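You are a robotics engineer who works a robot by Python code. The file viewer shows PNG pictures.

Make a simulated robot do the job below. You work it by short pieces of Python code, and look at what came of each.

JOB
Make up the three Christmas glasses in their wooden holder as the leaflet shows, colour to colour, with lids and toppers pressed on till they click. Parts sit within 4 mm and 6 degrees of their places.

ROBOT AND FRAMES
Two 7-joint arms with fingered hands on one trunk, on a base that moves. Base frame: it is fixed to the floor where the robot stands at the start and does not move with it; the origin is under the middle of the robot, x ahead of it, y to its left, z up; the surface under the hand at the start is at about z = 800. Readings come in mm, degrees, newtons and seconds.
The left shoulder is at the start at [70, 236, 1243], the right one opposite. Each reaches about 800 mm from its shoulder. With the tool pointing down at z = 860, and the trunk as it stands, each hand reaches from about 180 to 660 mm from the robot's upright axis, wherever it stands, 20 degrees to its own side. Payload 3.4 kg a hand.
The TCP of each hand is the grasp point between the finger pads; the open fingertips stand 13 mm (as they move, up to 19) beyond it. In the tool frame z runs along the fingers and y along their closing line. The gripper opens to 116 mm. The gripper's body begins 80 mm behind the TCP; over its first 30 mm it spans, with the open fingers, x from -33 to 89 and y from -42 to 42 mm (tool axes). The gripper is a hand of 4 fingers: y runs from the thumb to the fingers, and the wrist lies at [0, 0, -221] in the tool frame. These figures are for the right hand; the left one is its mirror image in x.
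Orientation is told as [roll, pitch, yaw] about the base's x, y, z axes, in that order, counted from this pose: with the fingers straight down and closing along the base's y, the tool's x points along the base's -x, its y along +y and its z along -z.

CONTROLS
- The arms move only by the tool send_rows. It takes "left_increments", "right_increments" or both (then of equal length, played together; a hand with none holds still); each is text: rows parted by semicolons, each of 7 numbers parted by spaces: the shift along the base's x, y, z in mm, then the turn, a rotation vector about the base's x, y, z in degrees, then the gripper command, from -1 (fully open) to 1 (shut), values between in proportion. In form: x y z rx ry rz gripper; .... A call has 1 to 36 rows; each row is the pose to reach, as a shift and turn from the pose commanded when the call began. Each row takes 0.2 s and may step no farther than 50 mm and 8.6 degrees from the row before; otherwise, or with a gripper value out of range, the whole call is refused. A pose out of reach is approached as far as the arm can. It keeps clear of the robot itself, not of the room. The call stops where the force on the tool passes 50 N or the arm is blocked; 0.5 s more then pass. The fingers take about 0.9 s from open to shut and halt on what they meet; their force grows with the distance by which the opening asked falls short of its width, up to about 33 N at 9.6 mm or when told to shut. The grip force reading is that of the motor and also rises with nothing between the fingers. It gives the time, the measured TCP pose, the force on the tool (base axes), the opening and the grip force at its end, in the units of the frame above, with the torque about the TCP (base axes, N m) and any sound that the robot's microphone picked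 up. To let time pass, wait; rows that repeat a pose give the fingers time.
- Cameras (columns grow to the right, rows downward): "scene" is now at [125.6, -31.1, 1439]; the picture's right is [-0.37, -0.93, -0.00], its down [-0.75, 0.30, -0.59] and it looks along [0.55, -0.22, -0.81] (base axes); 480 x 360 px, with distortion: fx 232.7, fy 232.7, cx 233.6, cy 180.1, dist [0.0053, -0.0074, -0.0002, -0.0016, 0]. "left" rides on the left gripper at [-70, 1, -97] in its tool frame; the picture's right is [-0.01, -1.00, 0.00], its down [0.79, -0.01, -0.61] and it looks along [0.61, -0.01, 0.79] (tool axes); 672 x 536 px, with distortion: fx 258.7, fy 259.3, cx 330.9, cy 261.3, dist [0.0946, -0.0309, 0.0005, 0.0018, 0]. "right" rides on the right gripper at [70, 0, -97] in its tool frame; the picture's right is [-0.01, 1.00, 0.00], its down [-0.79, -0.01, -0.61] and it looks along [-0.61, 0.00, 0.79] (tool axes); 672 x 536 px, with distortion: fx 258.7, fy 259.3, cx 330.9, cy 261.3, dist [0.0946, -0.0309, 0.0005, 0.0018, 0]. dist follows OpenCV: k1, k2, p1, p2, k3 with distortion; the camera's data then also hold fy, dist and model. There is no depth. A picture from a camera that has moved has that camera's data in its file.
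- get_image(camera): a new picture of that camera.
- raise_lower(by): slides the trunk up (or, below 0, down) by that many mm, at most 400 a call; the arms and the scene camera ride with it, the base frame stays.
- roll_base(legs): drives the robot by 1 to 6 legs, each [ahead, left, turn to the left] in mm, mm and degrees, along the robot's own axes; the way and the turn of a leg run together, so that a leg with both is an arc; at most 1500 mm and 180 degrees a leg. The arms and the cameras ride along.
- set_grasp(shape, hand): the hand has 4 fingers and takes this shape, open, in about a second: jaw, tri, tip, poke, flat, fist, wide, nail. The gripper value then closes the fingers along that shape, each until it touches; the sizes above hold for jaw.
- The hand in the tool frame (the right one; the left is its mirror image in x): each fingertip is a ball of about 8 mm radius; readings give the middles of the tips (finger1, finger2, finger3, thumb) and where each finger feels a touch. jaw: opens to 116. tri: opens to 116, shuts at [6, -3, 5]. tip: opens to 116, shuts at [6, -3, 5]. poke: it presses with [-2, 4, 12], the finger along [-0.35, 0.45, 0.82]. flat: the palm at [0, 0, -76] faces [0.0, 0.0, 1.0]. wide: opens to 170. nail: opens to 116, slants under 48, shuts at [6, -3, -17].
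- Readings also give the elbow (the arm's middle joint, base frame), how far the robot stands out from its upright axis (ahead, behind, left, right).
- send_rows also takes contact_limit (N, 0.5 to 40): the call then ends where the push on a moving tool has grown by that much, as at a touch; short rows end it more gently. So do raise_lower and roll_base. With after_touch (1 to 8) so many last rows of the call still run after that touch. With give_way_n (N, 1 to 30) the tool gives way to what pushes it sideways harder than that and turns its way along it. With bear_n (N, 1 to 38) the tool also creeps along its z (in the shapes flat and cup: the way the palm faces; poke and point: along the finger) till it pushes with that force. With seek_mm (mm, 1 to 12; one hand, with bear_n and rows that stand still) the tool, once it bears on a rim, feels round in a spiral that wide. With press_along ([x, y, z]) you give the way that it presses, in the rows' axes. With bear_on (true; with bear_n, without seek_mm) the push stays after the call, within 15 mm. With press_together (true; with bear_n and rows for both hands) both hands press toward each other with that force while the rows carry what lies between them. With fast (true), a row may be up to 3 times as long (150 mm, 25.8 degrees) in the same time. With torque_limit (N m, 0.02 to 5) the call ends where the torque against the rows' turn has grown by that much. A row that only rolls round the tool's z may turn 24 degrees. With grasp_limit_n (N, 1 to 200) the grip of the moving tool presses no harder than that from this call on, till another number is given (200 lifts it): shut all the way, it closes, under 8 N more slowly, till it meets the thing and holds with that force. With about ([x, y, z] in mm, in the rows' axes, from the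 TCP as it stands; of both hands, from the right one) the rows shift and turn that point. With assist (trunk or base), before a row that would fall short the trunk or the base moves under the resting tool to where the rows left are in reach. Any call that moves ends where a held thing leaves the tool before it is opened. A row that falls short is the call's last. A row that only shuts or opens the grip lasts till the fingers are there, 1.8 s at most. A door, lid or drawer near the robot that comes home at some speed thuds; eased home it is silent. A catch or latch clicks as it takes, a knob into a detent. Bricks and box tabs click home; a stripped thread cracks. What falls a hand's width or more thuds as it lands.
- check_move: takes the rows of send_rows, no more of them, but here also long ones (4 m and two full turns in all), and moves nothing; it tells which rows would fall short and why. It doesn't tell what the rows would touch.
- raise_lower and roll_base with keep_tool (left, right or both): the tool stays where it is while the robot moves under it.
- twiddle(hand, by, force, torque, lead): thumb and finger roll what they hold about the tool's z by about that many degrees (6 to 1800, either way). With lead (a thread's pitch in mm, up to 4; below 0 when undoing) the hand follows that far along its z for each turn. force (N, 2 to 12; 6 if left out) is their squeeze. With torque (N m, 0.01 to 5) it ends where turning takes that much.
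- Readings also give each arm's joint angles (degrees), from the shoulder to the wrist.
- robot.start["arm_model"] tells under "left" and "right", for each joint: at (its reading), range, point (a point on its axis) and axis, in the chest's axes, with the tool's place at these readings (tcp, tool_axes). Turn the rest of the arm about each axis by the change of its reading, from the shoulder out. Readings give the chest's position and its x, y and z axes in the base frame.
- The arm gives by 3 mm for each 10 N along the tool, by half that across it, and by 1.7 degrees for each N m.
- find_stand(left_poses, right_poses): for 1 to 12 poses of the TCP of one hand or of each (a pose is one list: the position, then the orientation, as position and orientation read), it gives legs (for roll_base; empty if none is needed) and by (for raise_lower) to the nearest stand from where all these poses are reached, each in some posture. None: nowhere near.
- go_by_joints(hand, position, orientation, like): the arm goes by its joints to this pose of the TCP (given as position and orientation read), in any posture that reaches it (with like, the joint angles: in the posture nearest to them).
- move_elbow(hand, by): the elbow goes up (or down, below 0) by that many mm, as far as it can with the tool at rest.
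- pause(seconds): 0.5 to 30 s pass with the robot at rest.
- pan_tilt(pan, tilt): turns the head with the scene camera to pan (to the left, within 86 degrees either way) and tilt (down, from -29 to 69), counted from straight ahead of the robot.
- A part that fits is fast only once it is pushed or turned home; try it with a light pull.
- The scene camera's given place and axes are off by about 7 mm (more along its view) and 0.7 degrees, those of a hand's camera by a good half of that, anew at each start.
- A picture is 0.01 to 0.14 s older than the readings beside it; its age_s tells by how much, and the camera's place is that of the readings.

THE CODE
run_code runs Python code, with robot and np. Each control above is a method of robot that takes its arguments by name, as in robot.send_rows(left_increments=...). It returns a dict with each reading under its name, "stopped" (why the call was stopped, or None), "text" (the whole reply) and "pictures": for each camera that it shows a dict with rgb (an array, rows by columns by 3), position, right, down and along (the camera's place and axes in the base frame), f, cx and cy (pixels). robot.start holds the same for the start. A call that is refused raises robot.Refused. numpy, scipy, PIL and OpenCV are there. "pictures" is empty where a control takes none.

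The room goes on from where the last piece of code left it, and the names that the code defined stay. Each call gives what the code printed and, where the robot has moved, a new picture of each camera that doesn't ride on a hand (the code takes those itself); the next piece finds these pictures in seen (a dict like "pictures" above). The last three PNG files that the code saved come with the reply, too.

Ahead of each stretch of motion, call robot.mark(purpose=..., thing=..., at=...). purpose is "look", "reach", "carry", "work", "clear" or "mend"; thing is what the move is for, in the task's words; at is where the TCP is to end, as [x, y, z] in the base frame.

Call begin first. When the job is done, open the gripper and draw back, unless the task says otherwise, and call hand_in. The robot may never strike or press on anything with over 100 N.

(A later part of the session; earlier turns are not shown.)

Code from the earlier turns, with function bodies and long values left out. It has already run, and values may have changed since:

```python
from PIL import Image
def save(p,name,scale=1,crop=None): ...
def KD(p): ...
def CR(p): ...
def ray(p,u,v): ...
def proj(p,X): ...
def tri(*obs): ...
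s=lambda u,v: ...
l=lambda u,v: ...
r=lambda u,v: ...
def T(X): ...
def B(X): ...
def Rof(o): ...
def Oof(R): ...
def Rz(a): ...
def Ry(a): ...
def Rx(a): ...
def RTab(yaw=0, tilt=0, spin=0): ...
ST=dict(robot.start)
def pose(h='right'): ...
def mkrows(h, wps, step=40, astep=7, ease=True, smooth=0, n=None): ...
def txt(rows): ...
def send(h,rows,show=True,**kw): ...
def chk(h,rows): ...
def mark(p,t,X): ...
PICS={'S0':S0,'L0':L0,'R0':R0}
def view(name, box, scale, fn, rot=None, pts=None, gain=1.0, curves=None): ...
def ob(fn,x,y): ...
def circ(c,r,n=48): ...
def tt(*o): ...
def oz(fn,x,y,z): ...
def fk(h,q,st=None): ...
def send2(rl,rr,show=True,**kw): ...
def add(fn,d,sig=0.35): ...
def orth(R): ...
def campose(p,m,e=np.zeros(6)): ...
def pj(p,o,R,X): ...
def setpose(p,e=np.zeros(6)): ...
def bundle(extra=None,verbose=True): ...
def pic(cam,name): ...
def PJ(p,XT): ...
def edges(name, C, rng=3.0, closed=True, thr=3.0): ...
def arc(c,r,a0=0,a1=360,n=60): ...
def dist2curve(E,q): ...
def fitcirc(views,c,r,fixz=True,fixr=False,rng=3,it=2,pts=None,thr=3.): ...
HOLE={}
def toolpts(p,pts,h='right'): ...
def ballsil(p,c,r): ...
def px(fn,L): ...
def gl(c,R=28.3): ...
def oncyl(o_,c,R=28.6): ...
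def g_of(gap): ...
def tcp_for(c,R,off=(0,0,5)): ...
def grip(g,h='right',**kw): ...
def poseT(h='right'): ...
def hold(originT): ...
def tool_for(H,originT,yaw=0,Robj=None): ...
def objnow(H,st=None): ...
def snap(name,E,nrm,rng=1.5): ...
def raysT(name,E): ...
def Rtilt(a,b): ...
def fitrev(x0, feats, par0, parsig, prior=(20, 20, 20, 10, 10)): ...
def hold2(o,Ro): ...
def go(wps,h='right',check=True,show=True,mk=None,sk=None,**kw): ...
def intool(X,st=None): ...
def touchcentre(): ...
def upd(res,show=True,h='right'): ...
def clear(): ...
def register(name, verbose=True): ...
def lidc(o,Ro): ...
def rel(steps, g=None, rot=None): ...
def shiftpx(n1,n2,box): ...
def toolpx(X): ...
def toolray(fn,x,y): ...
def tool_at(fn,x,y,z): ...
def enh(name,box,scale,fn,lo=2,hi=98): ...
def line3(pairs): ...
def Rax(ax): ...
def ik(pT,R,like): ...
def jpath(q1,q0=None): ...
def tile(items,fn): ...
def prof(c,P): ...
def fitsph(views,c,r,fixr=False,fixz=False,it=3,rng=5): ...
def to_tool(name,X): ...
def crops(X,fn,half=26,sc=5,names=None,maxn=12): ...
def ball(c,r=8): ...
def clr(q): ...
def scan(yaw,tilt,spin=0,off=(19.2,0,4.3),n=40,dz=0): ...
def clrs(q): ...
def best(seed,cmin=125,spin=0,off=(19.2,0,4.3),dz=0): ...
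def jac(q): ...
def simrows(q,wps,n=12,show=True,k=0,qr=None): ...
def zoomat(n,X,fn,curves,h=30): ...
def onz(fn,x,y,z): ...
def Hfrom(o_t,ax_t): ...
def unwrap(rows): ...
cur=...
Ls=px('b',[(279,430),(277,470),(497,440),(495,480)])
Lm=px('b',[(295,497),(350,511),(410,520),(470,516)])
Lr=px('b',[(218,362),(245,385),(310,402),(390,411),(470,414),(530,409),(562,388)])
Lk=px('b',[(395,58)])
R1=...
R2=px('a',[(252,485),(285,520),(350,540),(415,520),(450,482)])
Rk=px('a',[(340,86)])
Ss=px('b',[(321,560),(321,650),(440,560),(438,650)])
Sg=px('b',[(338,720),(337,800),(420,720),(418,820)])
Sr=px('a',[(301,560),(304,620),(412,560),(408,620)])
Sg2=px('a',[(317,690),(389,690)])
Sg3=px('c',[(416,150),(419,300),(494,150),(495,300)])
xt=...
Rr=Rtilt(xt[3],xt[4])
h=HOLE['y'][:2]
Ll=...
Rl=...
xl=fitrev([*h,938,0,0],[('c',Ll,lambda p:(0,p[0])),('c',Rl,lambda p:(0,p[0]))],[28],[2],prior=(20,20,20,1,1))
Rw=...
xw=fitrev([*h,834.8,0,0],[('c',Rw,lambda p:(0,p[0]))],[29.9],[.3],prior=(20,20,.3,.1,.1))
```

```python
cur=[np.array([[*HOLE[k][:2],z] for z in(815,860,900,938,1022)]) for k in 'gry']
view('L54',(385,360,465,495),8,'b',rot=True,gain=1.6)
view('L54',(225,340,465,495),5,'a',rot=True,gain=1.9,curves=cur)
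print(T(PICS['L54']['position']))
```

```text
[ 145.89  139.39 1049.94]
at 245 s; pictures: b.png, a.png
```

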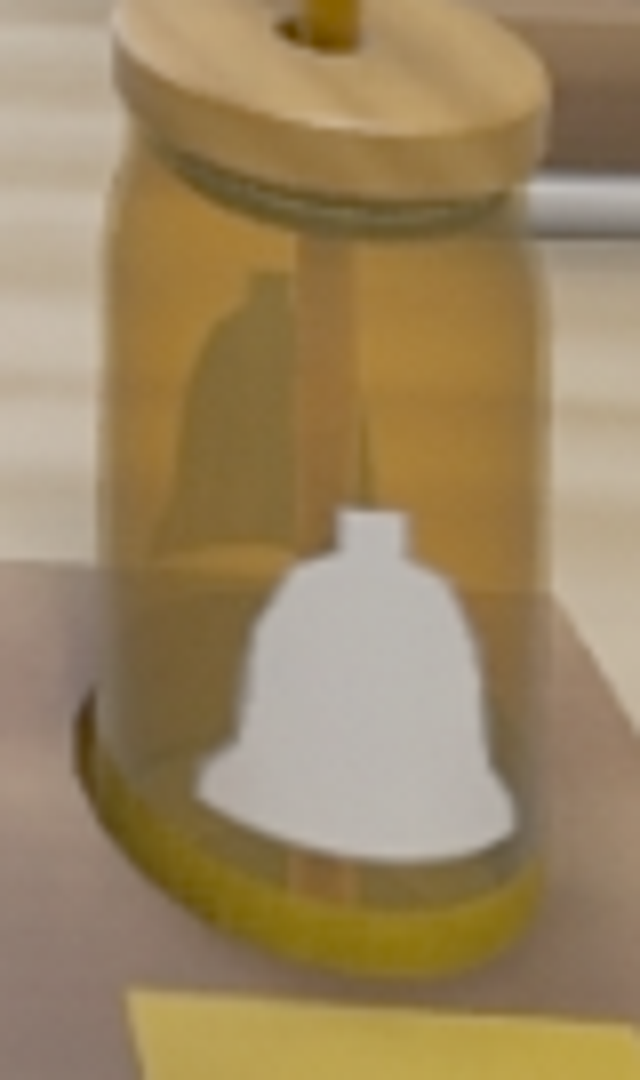

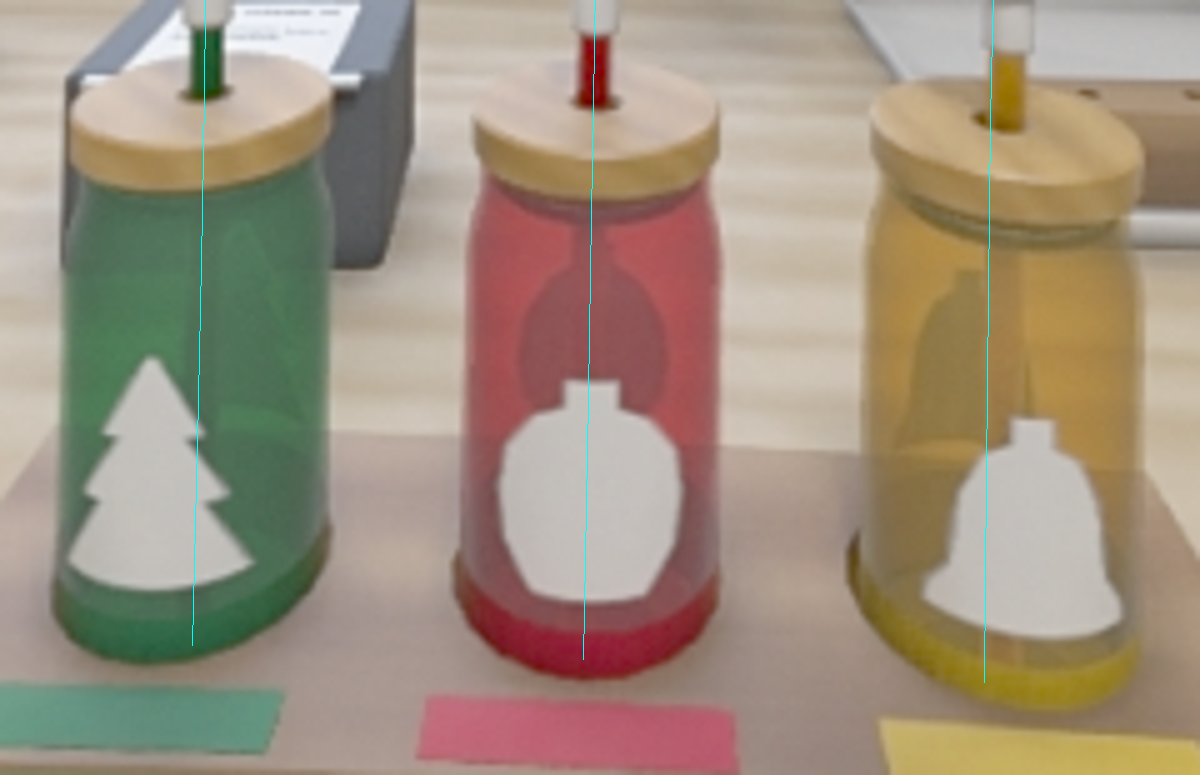

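```python
MB=xt[:3].copy();a=np.radians(34);Rp=RTab(180,34,0)
tp=tcp_for(MB+[0,0,26.5],Rp,(19.2,-0.5,4.3));print(tp)
go([(tp+[24,0,50],Rp,g_of(44)),(tp+[8,0,24],Rp,g_of(40)),(tp,Rp,g_of(38))],step=24,smooth=.6,mk=('mend','yellow straw with bell topper'))
pic('right','R71');pic('left','L55');register('L55');register('R71')
view('R71',(270,255,410,480),5,'a',gain=1.1);view('L55',(390,270,470,380),9,'b',rot=True,gain=1.3)
print(to_tool('R71',MB+[0,0,26.5]))
```

```text
[ 415.91   42.67 1014.2 ]
t 247.4 stopped: None
  right T [ 414.3   42.8 1013.5] ori [0.2, -33.8, 158.3] F [-0.2, 0.2, -0.7] Tq [-0.01, 0.0, -0.04] gap 35.4 grip 0.1
  joints [84.6, 95.4, -93.6, 120.9, -60.8, 73.2, 11.0] elbowT [ 605. -255. 1242.]
   right joints allow a turn about the tool's z of : [160.0, -180.0]
reg L55 [ 0.1  -0.11  0.88  0.08 -0.07 -0.05]
reg R71 [-0.09 -0.15  0.01  0.01 -0.19  0.07]
[21.31 -1.88  3.15]
at 247 s; pictures: scene, a.png, b.png
```

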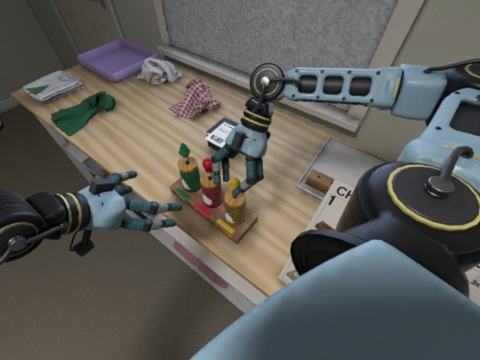

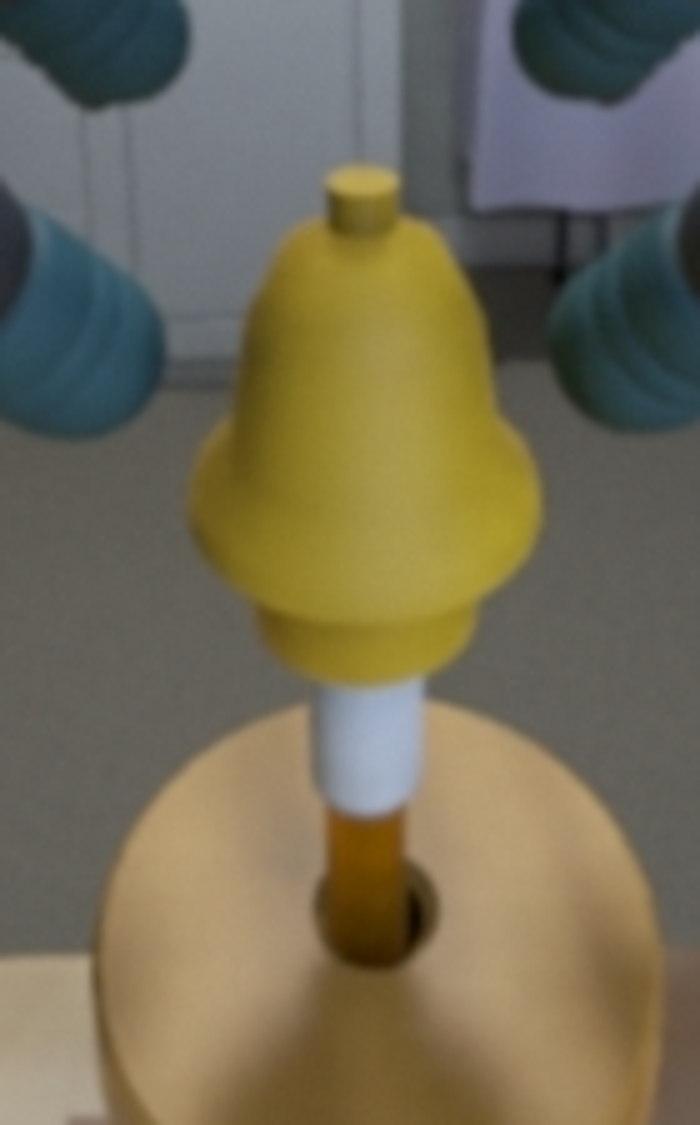

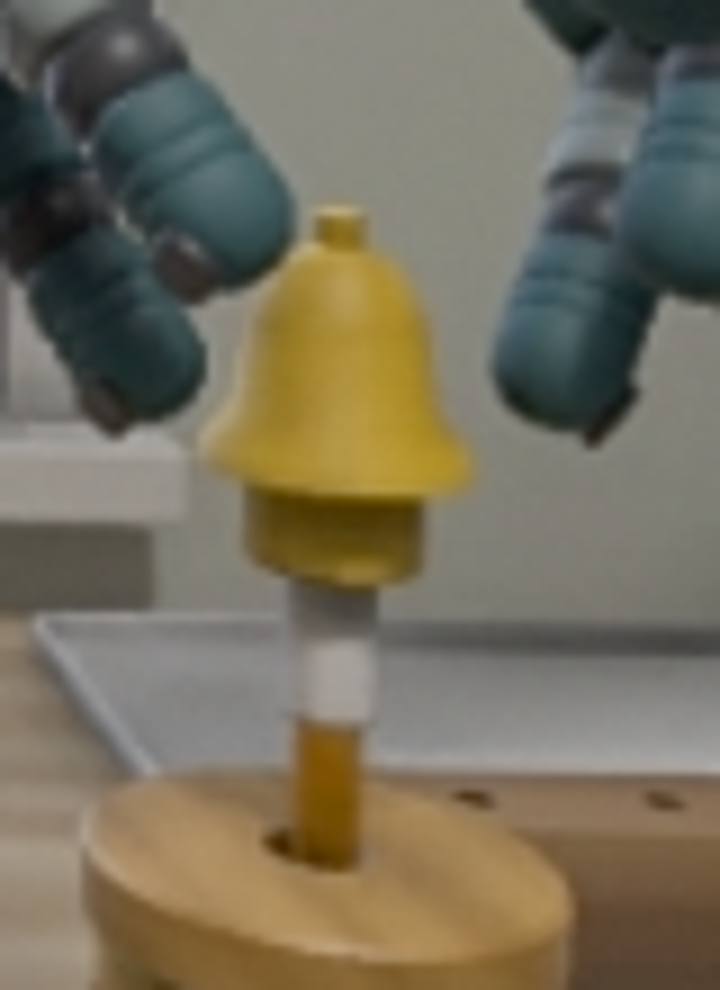

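```python
view('R71',(298,280,388,400),9,'a',gain=1.1)
```

```text
at 247 s; pictures: a.png
```

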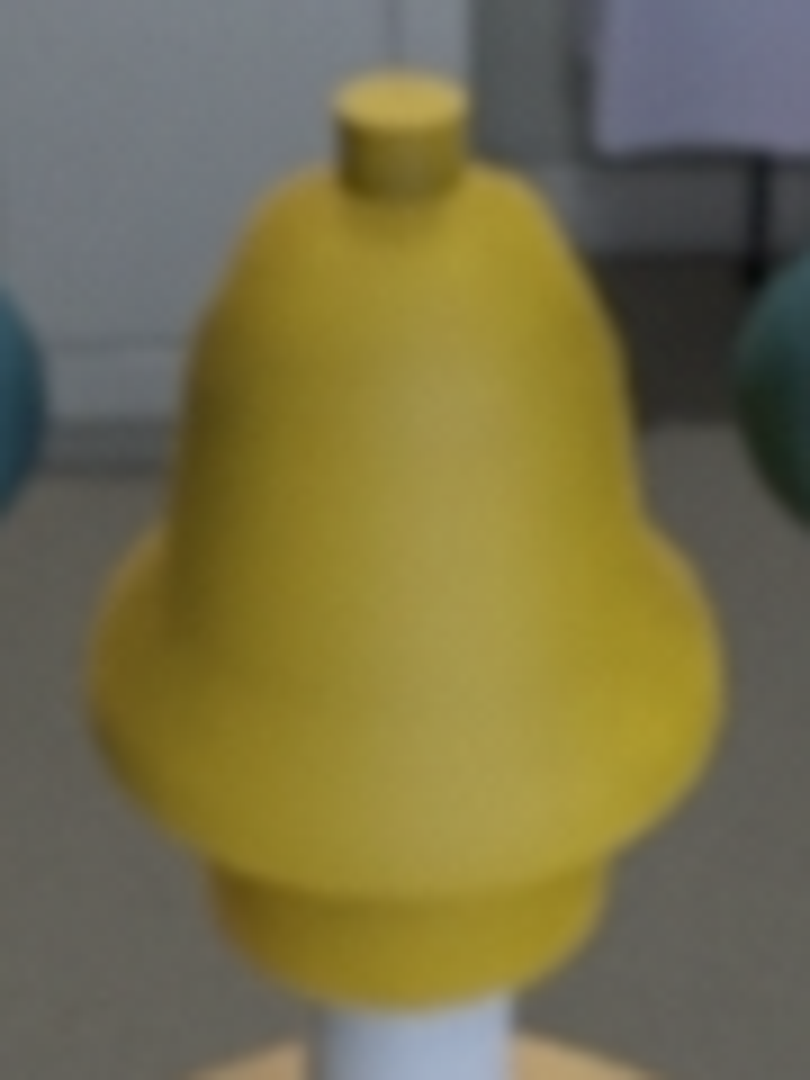

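```python
p,R=poseT();d=np.array([1.9,0.6,0])
mark('mend','yellow straw with bell topper',p+d)
send('right',np.array([np.r_[B(d),0,0,0,g_of(38)],np.r_[B(d),0,0,0,1]]),grasp_limit_n=9)
if ST['right_finger_force']<4: grip(1)
pic('right','R72');pic('left','L56')
view('R72',(270,255,410,480),5,'a',gain=1.1);view('L56',(390,270,470,490),5,'b',rot=True,gain=1.4,curves=[np.array([[*HOLE['y'][:2],z] for z in(815,860,900,938,1022)])])
```

```text
t 249.0 stopped: None
  right T [ 418.1   44.5 1013.1] ori [0.2, -33.8, 158.3] F [0.4, 0.1, -0.2] Tq [-0.01, 0.02, 0.03] gap 13.8 grip 1.2
  joints [84.6, 95.2, -93.5, 120.3, -60.7, 73.5, 10.7] elbowT [ 603. -252. 1243.]
   right_touch : [[21.5, 13.5, 6.9], None, None, [20.8, -9.5, 5.7]]
   right joints allow a turn about the tool's z of : [160.0, -180.0]
t 249.8 stopped: None
  right T [ 418.    44.6 1013. ] ori [0.2, -33.8, 158.3] F [-0.2, -0.1, -0.4] Tq [-0.03, -0.01, -0.02] gap 13.0 grip 5.0
  joints [84.6, 95.2, -93.5, 120.3, -60.7, 73.5, 10.7] elbowT [ 603. -252. 1243.]
   left_mean force : [0.17, -0.07, 0.02]
   right_mean force : [-0.3, -0.1, 0.37]
   right_touch : [[21.4, 13.2, 6.6], None, None, [19.6, -10.6, 5.4]]
   right joints allow a turn about the tool's z of : [160.0, -180.0]
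at 250 s; pictures: scene, a.png, b.png
```

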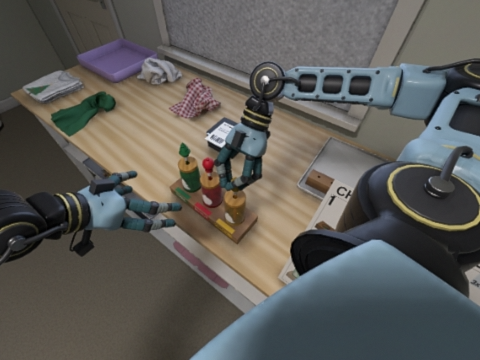

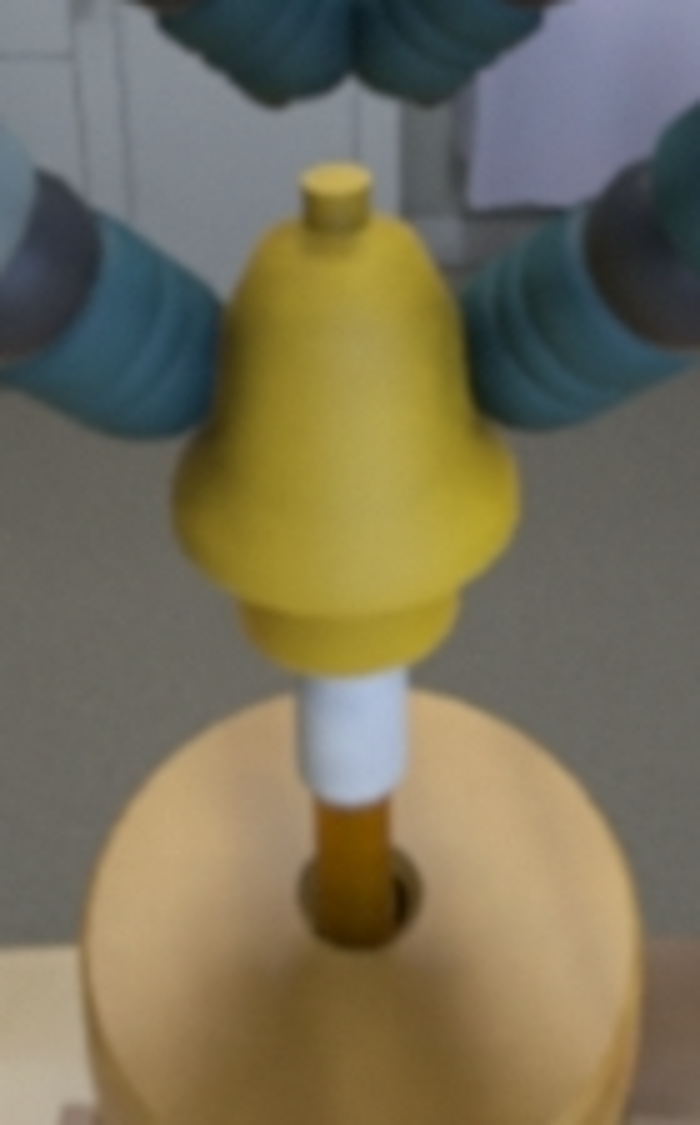

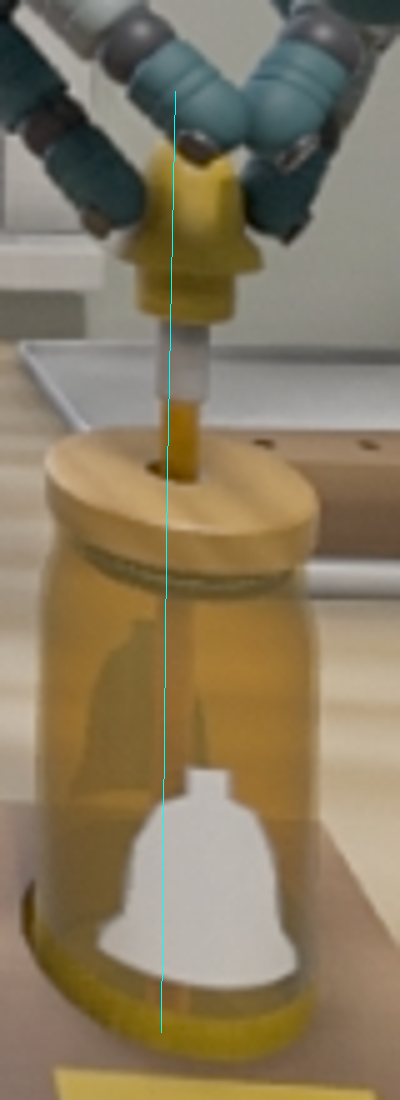

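```python
register('L56');register('R72')
ax=[np.array([[*HOLE['y'][:2],z] for z in(815,860,900,938,1022)])]
view('L56',(405,310,445,485),7,'b',rot=True,gain=1.5,curves=ax)
view('R72',(310,280,370,470),6.5,'a',gain=1.1,curves=ax)
```

```text
reg L56 [-0.02 -0.15  0.75  0.06 -0.07 -0.06]
reg R72 [-0.71 -0.23  0.09  0.01 -0.04  0.  ]
at 250 s; pictures: b.png, a.png
```

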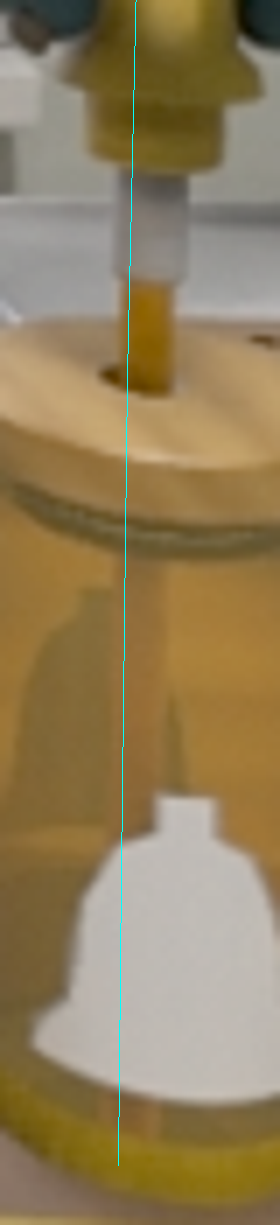

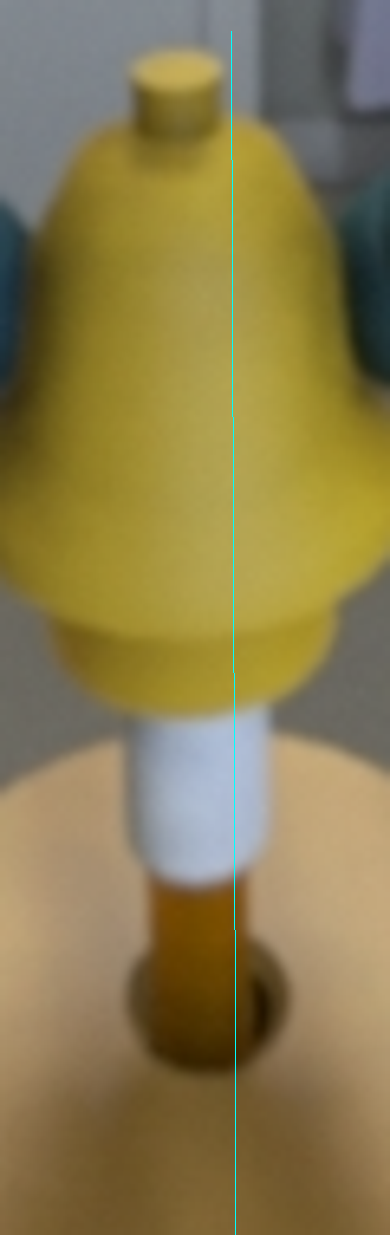

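```python
p,R=poseT();d=np.array([1.8,0.6,0]);mark('mend','yellow straw with bell topper',p+d)
send('right',rel([(0,0,3),d+[0,0,3],d+[0,0,1.5],d+[0,0,0.3]]))
pic('right','R73');pic('left','L57');register('L57');register('R73')
view('L57',(405,310,445,485),7,'b',rot=True,gain=1.5,curves=ax)
view('R73',(270,255,410,480),5,'a',gain=1.1,curves=ax)
print(shiftpx('L56','L57',(420,345,431,355)))
```

```text
t 251.2 stopped: None
  right T [ 418.5   44.6 1014. ] ori [0.2, -33.8, 158.3] F [0.0, 0.1, 0.8] Tq [-0.02, -0.01, 0.04] gap 11.7 grip 7.1
  joints [84.4, 95.2, -93.4, 119.8, -60.5, 73.7, 10.2] elbowT [ 603. -252. 1243.]
   right_touch : [[20.0, 12.9, 6.3], None, None, [19.6, -11.1, 6.0]]
   right joints allow a turn about the tool's z of : [160.0, -180.0]
reg L57 [-0.04 -0.09  0.71  0.05 -0.09 -0.04]
reg R73 [-0.26 -0.13  0.46 -0.02 -0.33  0.18]
(np.float64(-1.0), np.float64(-0.40000000000000036), 0.95)
at 251 s; pictures: scene, b.png, a.png
```

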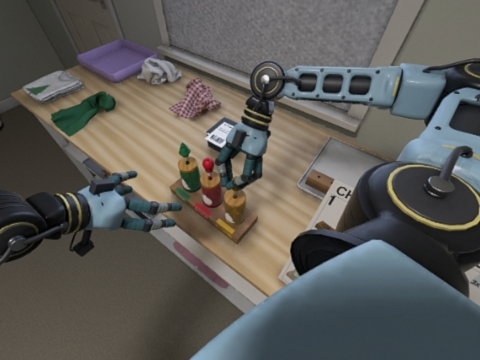

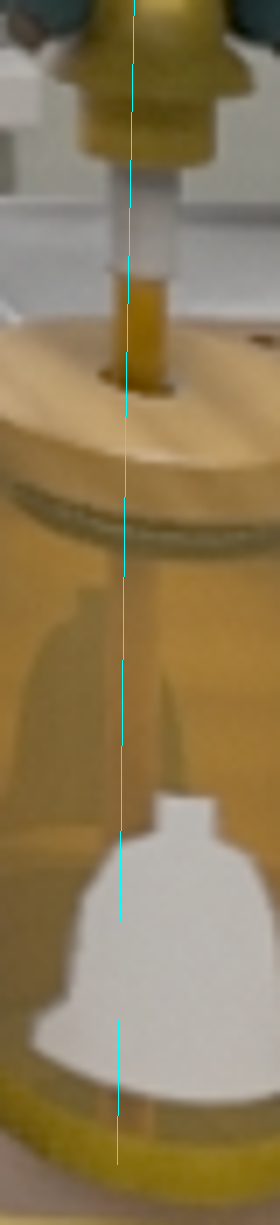

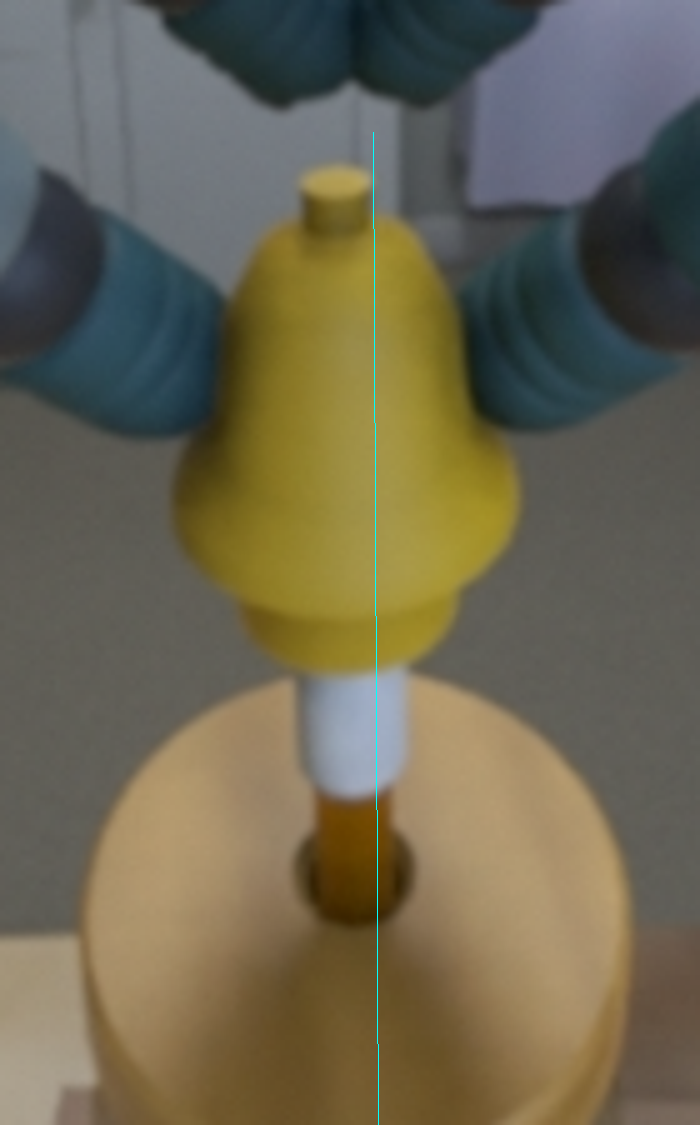

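```python
p,R=poseT();d=np.array([0,0,-0.4])
mark('clear','yellow bell topper',p+[110,0,95])
rows=np.vstack([rel([d],g=g_of(42)),rel([d],g=g_of(42)),rel([d+[2,0,8],d+[8,0,26],d+[20,0,48]],g=g_of(42)),rel([(42,0,68)],g=-.1),rel([(70,0,84)],g=-.5),rel([(96,0,94)],g=-.9),rel([(110,0,98)],g=-1)])
send('right',rows);clear()
pic('left','L58');pic('right','R74');register('L58');register('R74')
view('L58',(392,288,462,392),11,'b',rot=True,gain=1.3)
view('R74',(305,338,378,455),10,'a',gain=1.2)
view('L58',(215,275,475,500),4.6,'c',rot=True,gain=1.5,curves=[np.array([[*HOLE[k][:2],z] for z in(815,860,900,938,1022)]) for k in 'gry'])
```

```text
t 254.4 stopped: None
  right T [ 530.    45.7 1111.5] ori [0.2, -33.9, 158.6] F [0.2, -0.7, -0.3] Tq [0.04, 0.02, 0.04] gap 114.5 grip 0.1
  joints [90.4, 95.1, -80.7, 98.7, -54.3, 100.2, 2.0] elbowT [ 607. -252. 1246.]
   right joints allow a turn about the tool's z of : [170.0, -170.0]
  axis to leaflet top (upper arm, forearm, hand) [178. 197. 191.]
reg L58 [-0.01 -0.1   0.73  0.05 -0.07 -0.04]
reg R74 [-1.02 -0.85 -0.02  0.12 -0.06 -0.01]
at 254 s; pictures: scene, b.png, a.png, c.png
```

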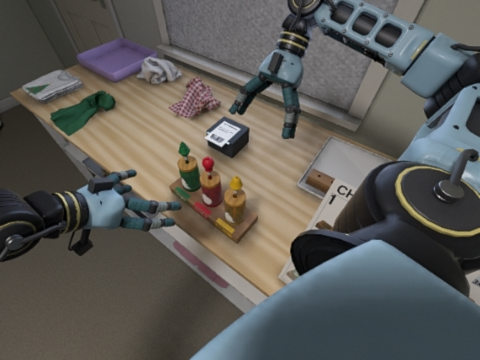

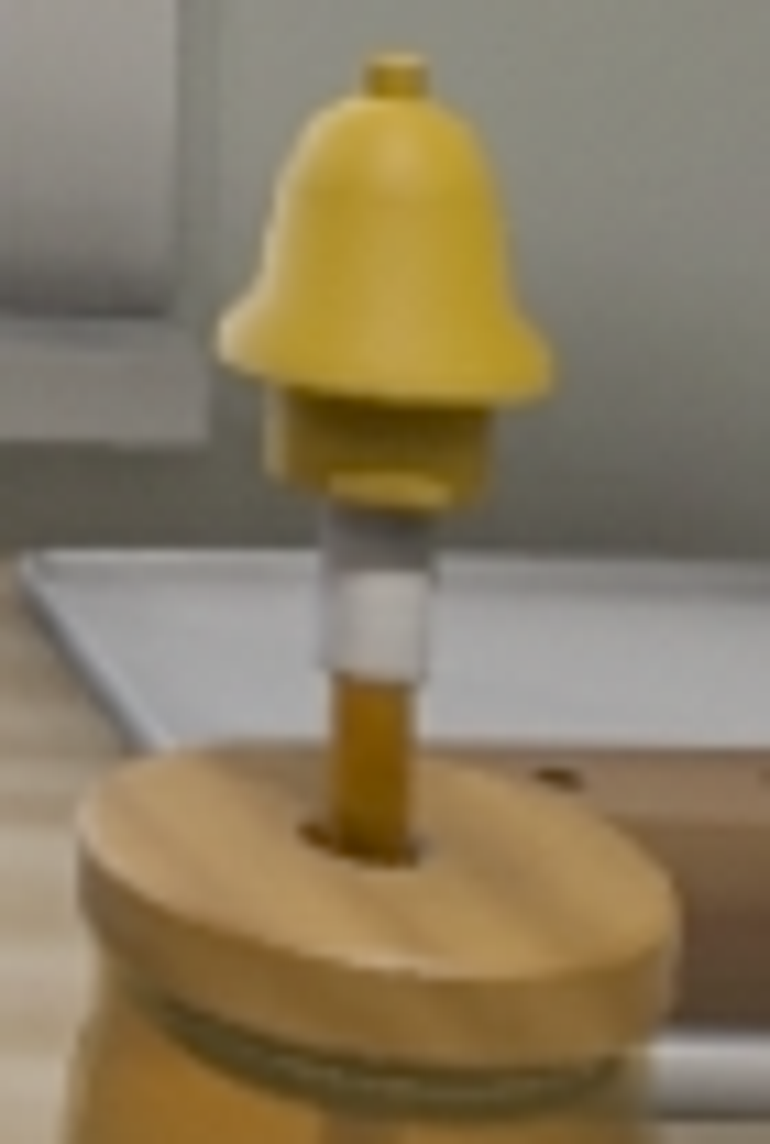

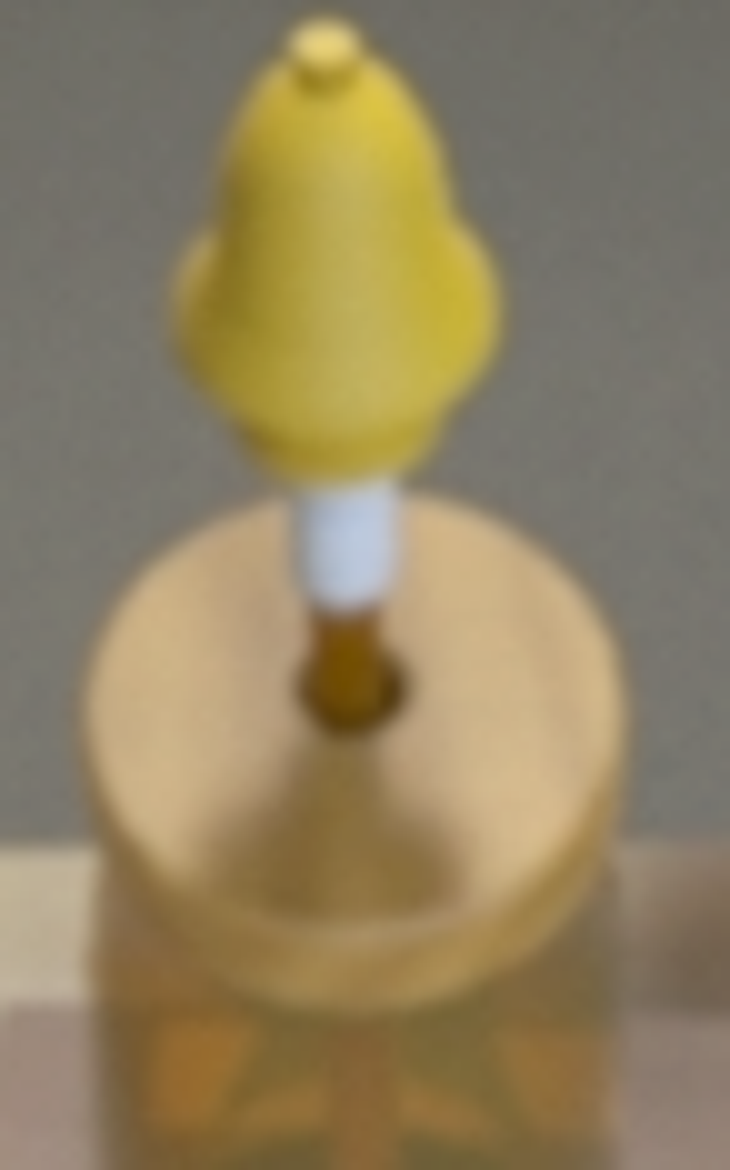

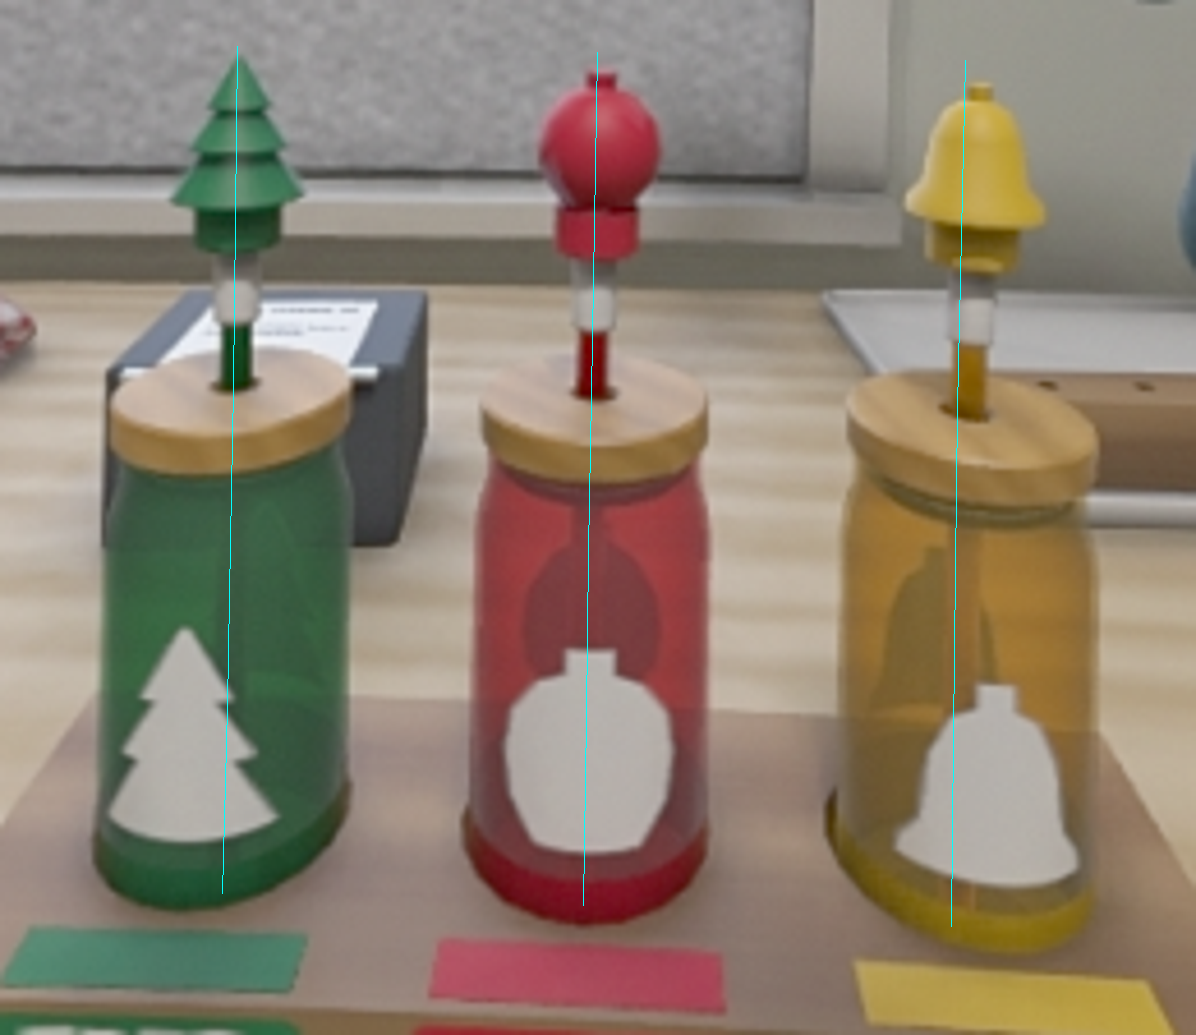

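```python
Ls=px('b',[(268,420),(266,460),(491,435),(489,475)])
Lm=px('b',[(285,488),(340,502),(400,511),(462,506)])
Lr=px('b',[(216,352),(242,375),(305,391),(385,402),(465,407),(525,403),(556,382)])
Lk=px('b',[(396,58)])
R1=px('a',[(183,258),(170,315),(187,372),(238,418),(288,438),(338,444),(388,436),(442,414),(488,365),(503,308),(486,250)])
R2=px('a',[(240,435),(273,470),(340,490),(405,470),(440,432)])
Rk=px('a',[(326,45)])
Ss=px('b',[(319,560),(317,650),(437,560),(431,650)]);Sg=px('b',[(332,720),(330,800),(415,720),(413,820)])
Sr=px('a',[(292,510),(296,570),(402,510),(398,570)]);Sg2=px('a',[(311,635),(382,635),(326,1070),(396,1070),(329,1150),(398,1150)])
Sg3=px('c',[(946,560),(980,560),(944,895),(978,895)])
xt=fitrev([*HOLE['y'][:2],973.5,0,0],[('s',Ls,lambda p:p[2]),('c',Lm,lambda p:(0,p[2])),('c',Lr,lambda p:(p[0],p[1])),('p',Lk,lambda p:p[3]),('c',R1,lambda p:(p[0],p[1])),('c',R2,lambda p:(0,p[2])),('p',Rk,lambda p:p[3]),('s',Ss,lambda p:p[4]),('s',Sr,lambda p:p[4]),('s',Sg,lambda p:p[5]),('s',Sg2,lambda p:p[5]),('s',Sg3,lambda p:p[5])],[12,16,10.1,43,5.5,3.8],[.3,.3,.3,.6,.3,.3])
Rr=Rtilt(xt[3],xt[4])
for z in(43,20,0,-35,-90,-150): print(z,((xt[:3]+Rr[:,2]*z)[:2]-h).round(1),np.linalg.norm((xt[:3]+Rr[:,2]*z)[:2]-h).round(1))
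A=np.hstack([PICS[n]['rgb'][::-1,::-1] for n in('L5','L58')]);Image.fromarray(A).save('d.png')
pic('scene','S6');Image.fromarray(np.hstack([PICS[n]['rgb'] for n in('S5','S6')])).resize((1440,540),Image.BICUBIC).save('e.png')
```

```text
fit [431.75  42.83 973.38   1.     1.78  11.66  16.5   10.24  42.86   5.42   3.81] sd [0.21 0.1  0.2  0.07 0.14 0.23 0.19 0.17 0.32 0.15 0.12] rms 0.3
43 [ 0.8 -3.6] 3.7
20 [ 0.1 -3.2] 3.2
0 [-0.5 -2.8] 2.9
-35 [-1.6 -2.2] 2.7
-90 [-3.3 -1.3] 3.5
-150 [-5.1 -0.2] 5.1
at 254 s; pictures: d.png, e.png
```

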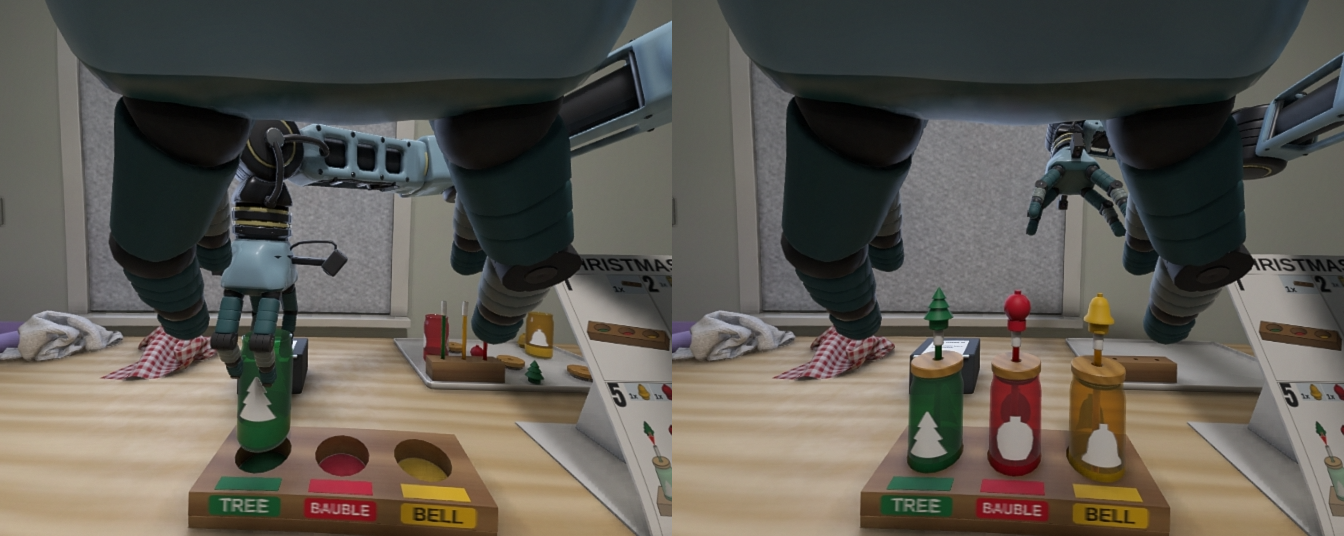

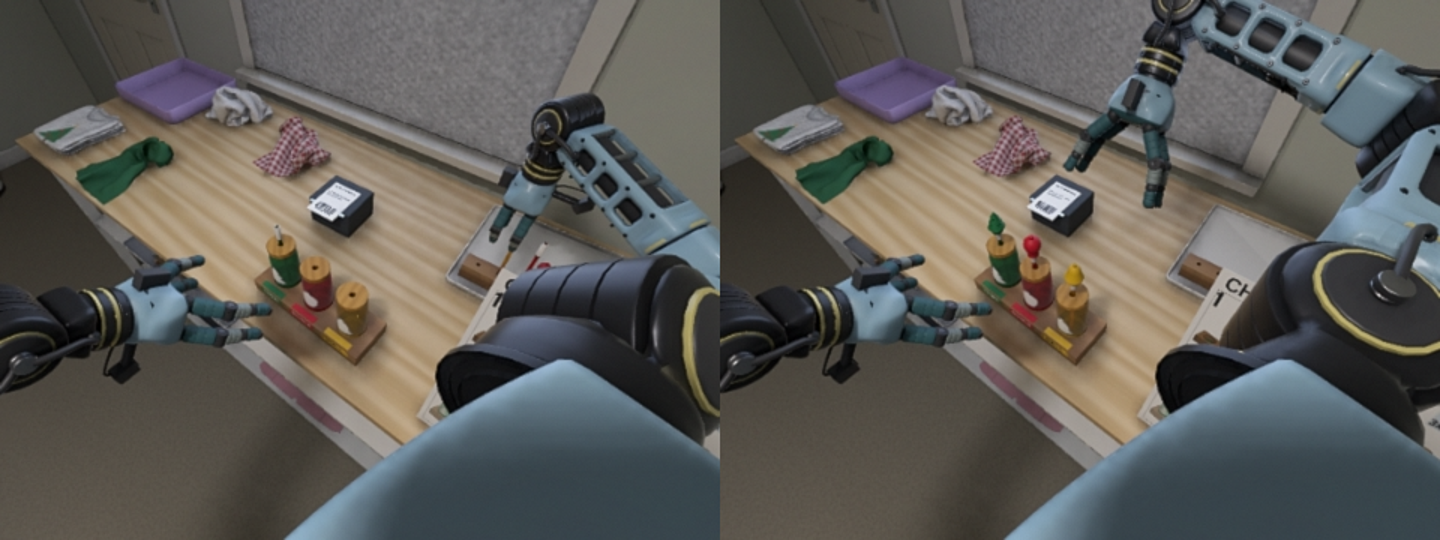

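```python
def avg(cam,name,n=10):
    pic(cam,name);A=[PICS[name]['rgb'].astype(float)]+[robot.get_image(camera=cam)['pictures'][cam]['rgb'].astype(float) for i in range(n-1)]
    PICS[name]['f32']=np.mean(A,0);PICS[name]['rgb']=np.clip(np.mean(A,0).round(),0,255).astype(np.uint8);register(name)
avg('left','L59');avg('right','R75')
from scipy.ndimage import map_coordinates
def rect(name,k,s=np.arange(-36,36.01,.125),z=np.arange(1022,805,-.25),c=None):
    c=np.array(HOLE[k][:2]) if c is None else c;o=T(PICS[name]['position']);d=c-o[:2];d/=np.linalg.norm(d);e=np.array([d[1],-d[0]])
    S,Z=np.meshgrid(s,z);X=np.c_[c[0]+e[0]*S.ravel(),c[1]+e[1]*S.ravel(),Z.ravel()];q=proj(PICS[name],B(X))
    im=np.stack([map_coordinates(PICS[name]['f32'][...,i],[q[:,1],q[:,0]],order=3,mode='nearest').reshape(S.shape) for i in range(3)],-1)
    return im,s,z,e
def show(ims,fn):
    out=[]
    for im in ims:
        a=np.clip(255*(np.clip(im,0,255)/255)**(1/1.5),0,255).astype(np.uint8).copy();a[::6,a.shape[1]//2]=(0,255,255);out.append(a)
    Image.fromarray(np.hstack(out)).save(fn+'.png')
for k,fn in zip('gry','abc'):
    a,b=rect('L59',k),rect('R75',k);print(k,a[3].round(2),b[3].round(2));show([a[0],b[0]],fn)
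```

```text
reg L59 [-0.01 -0.1   0.75  0.05 -0.07 -0.05]
reg R75 [-0.98 -1.26 -0.03  0.07 -0.04 -0.05]
g [ 0.27 -0.96] [0.65 0.76]
r [-0.02 -1.  ] [0.39 0.92]
y [-0.31 -0.95] [0. 1.]
at 254 s; pictures: a.png, b.png, c.png
```

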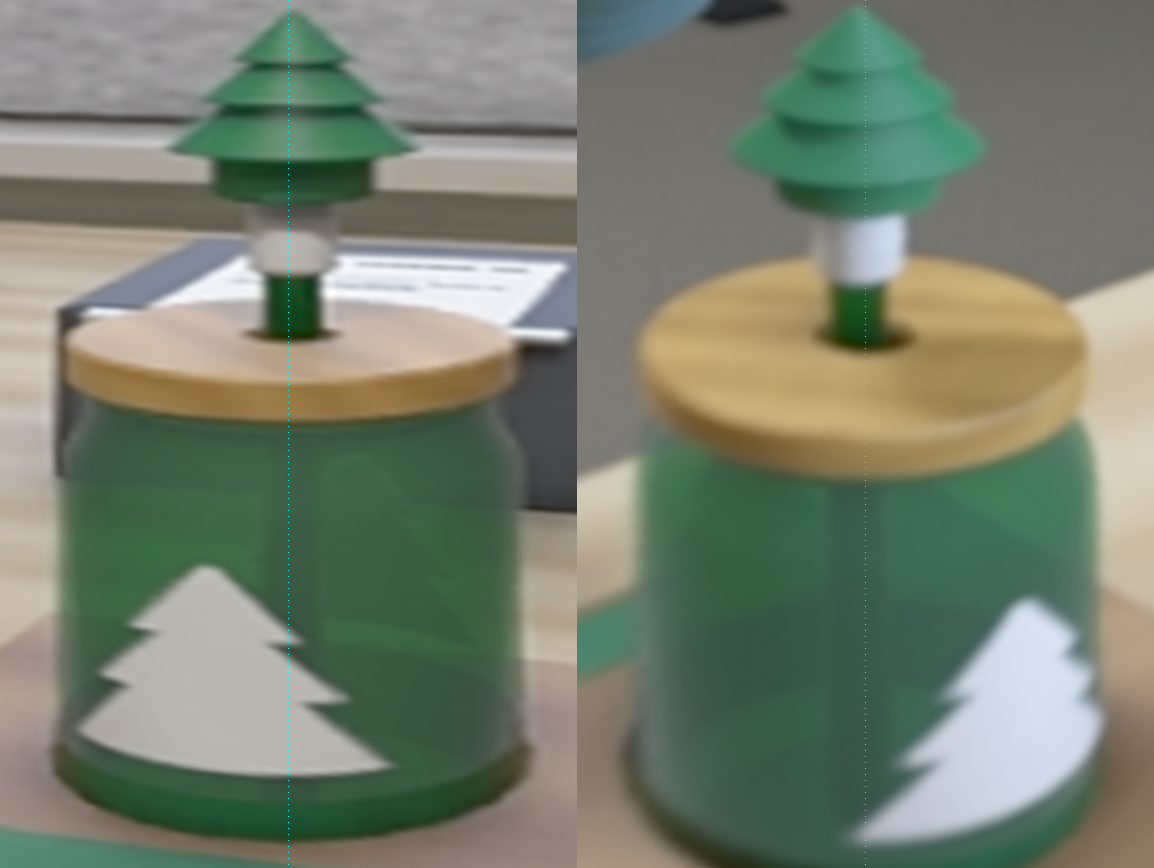

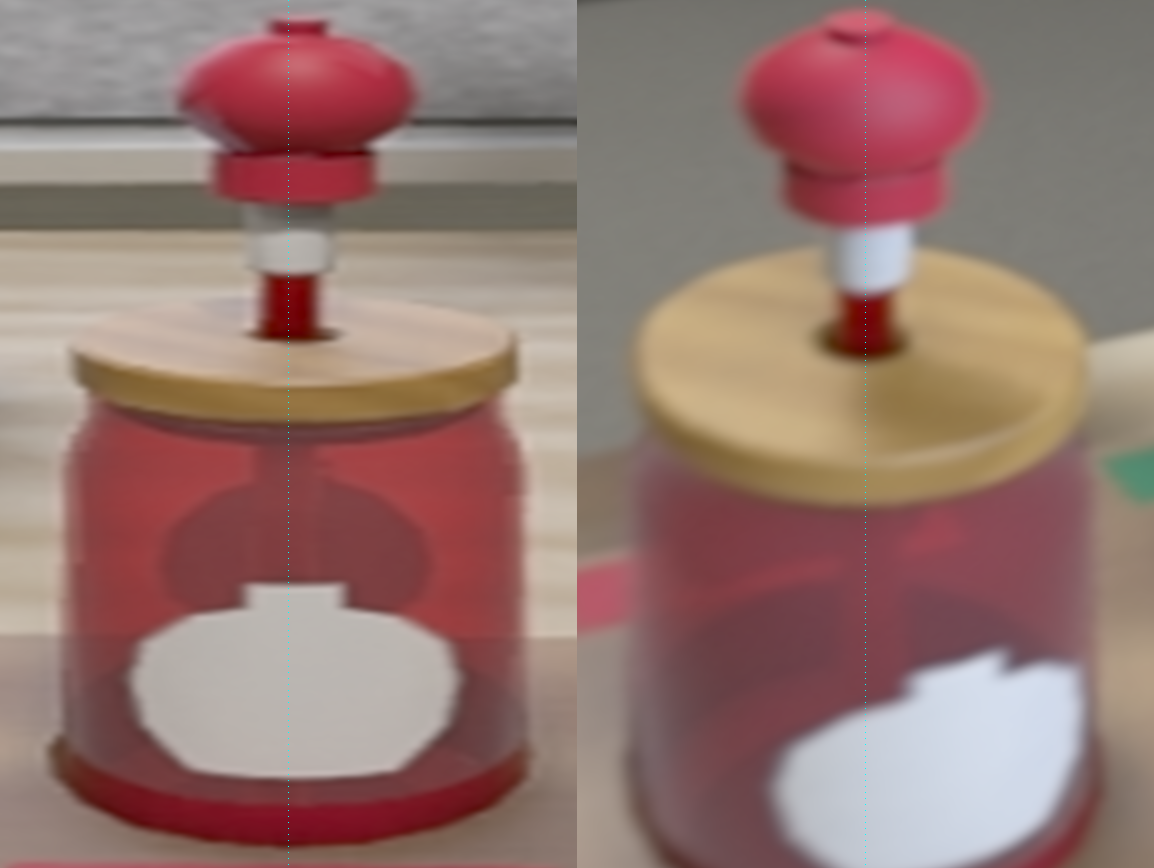

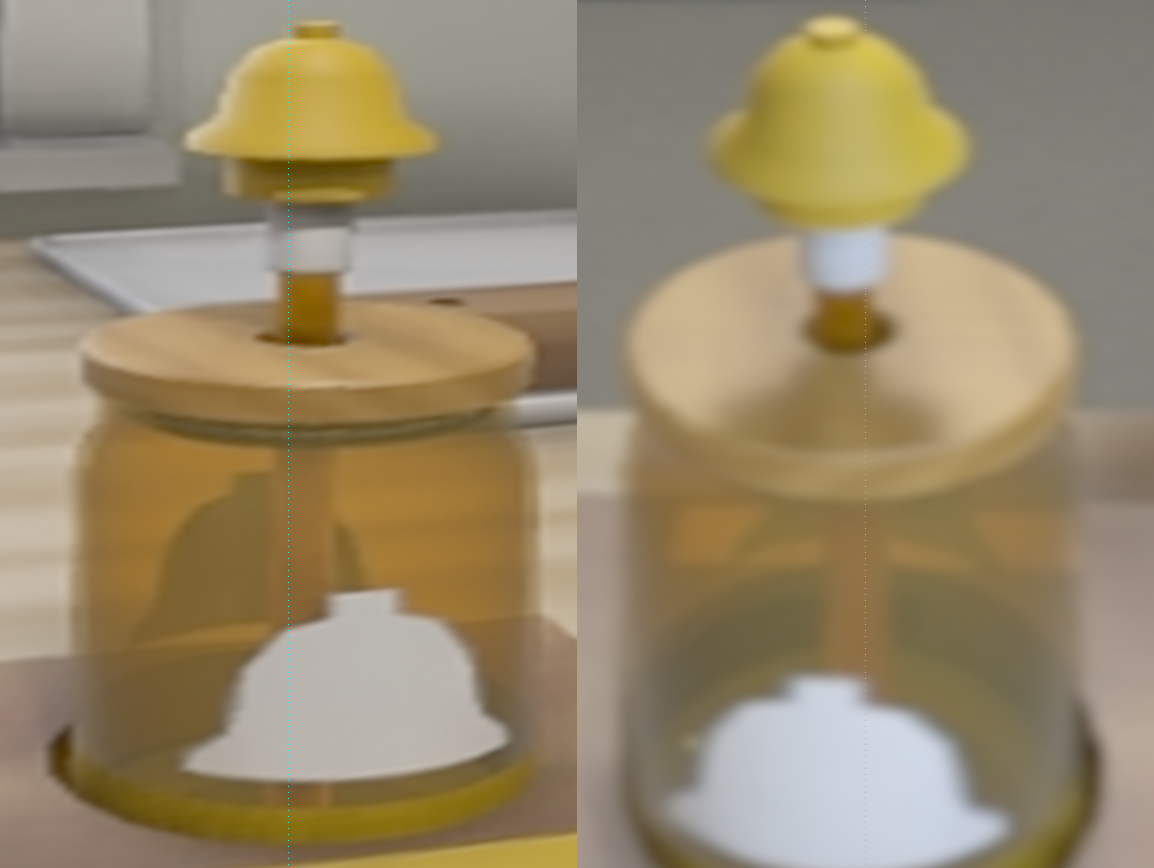

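Request:
hand_in()

```text
Handed in.
```

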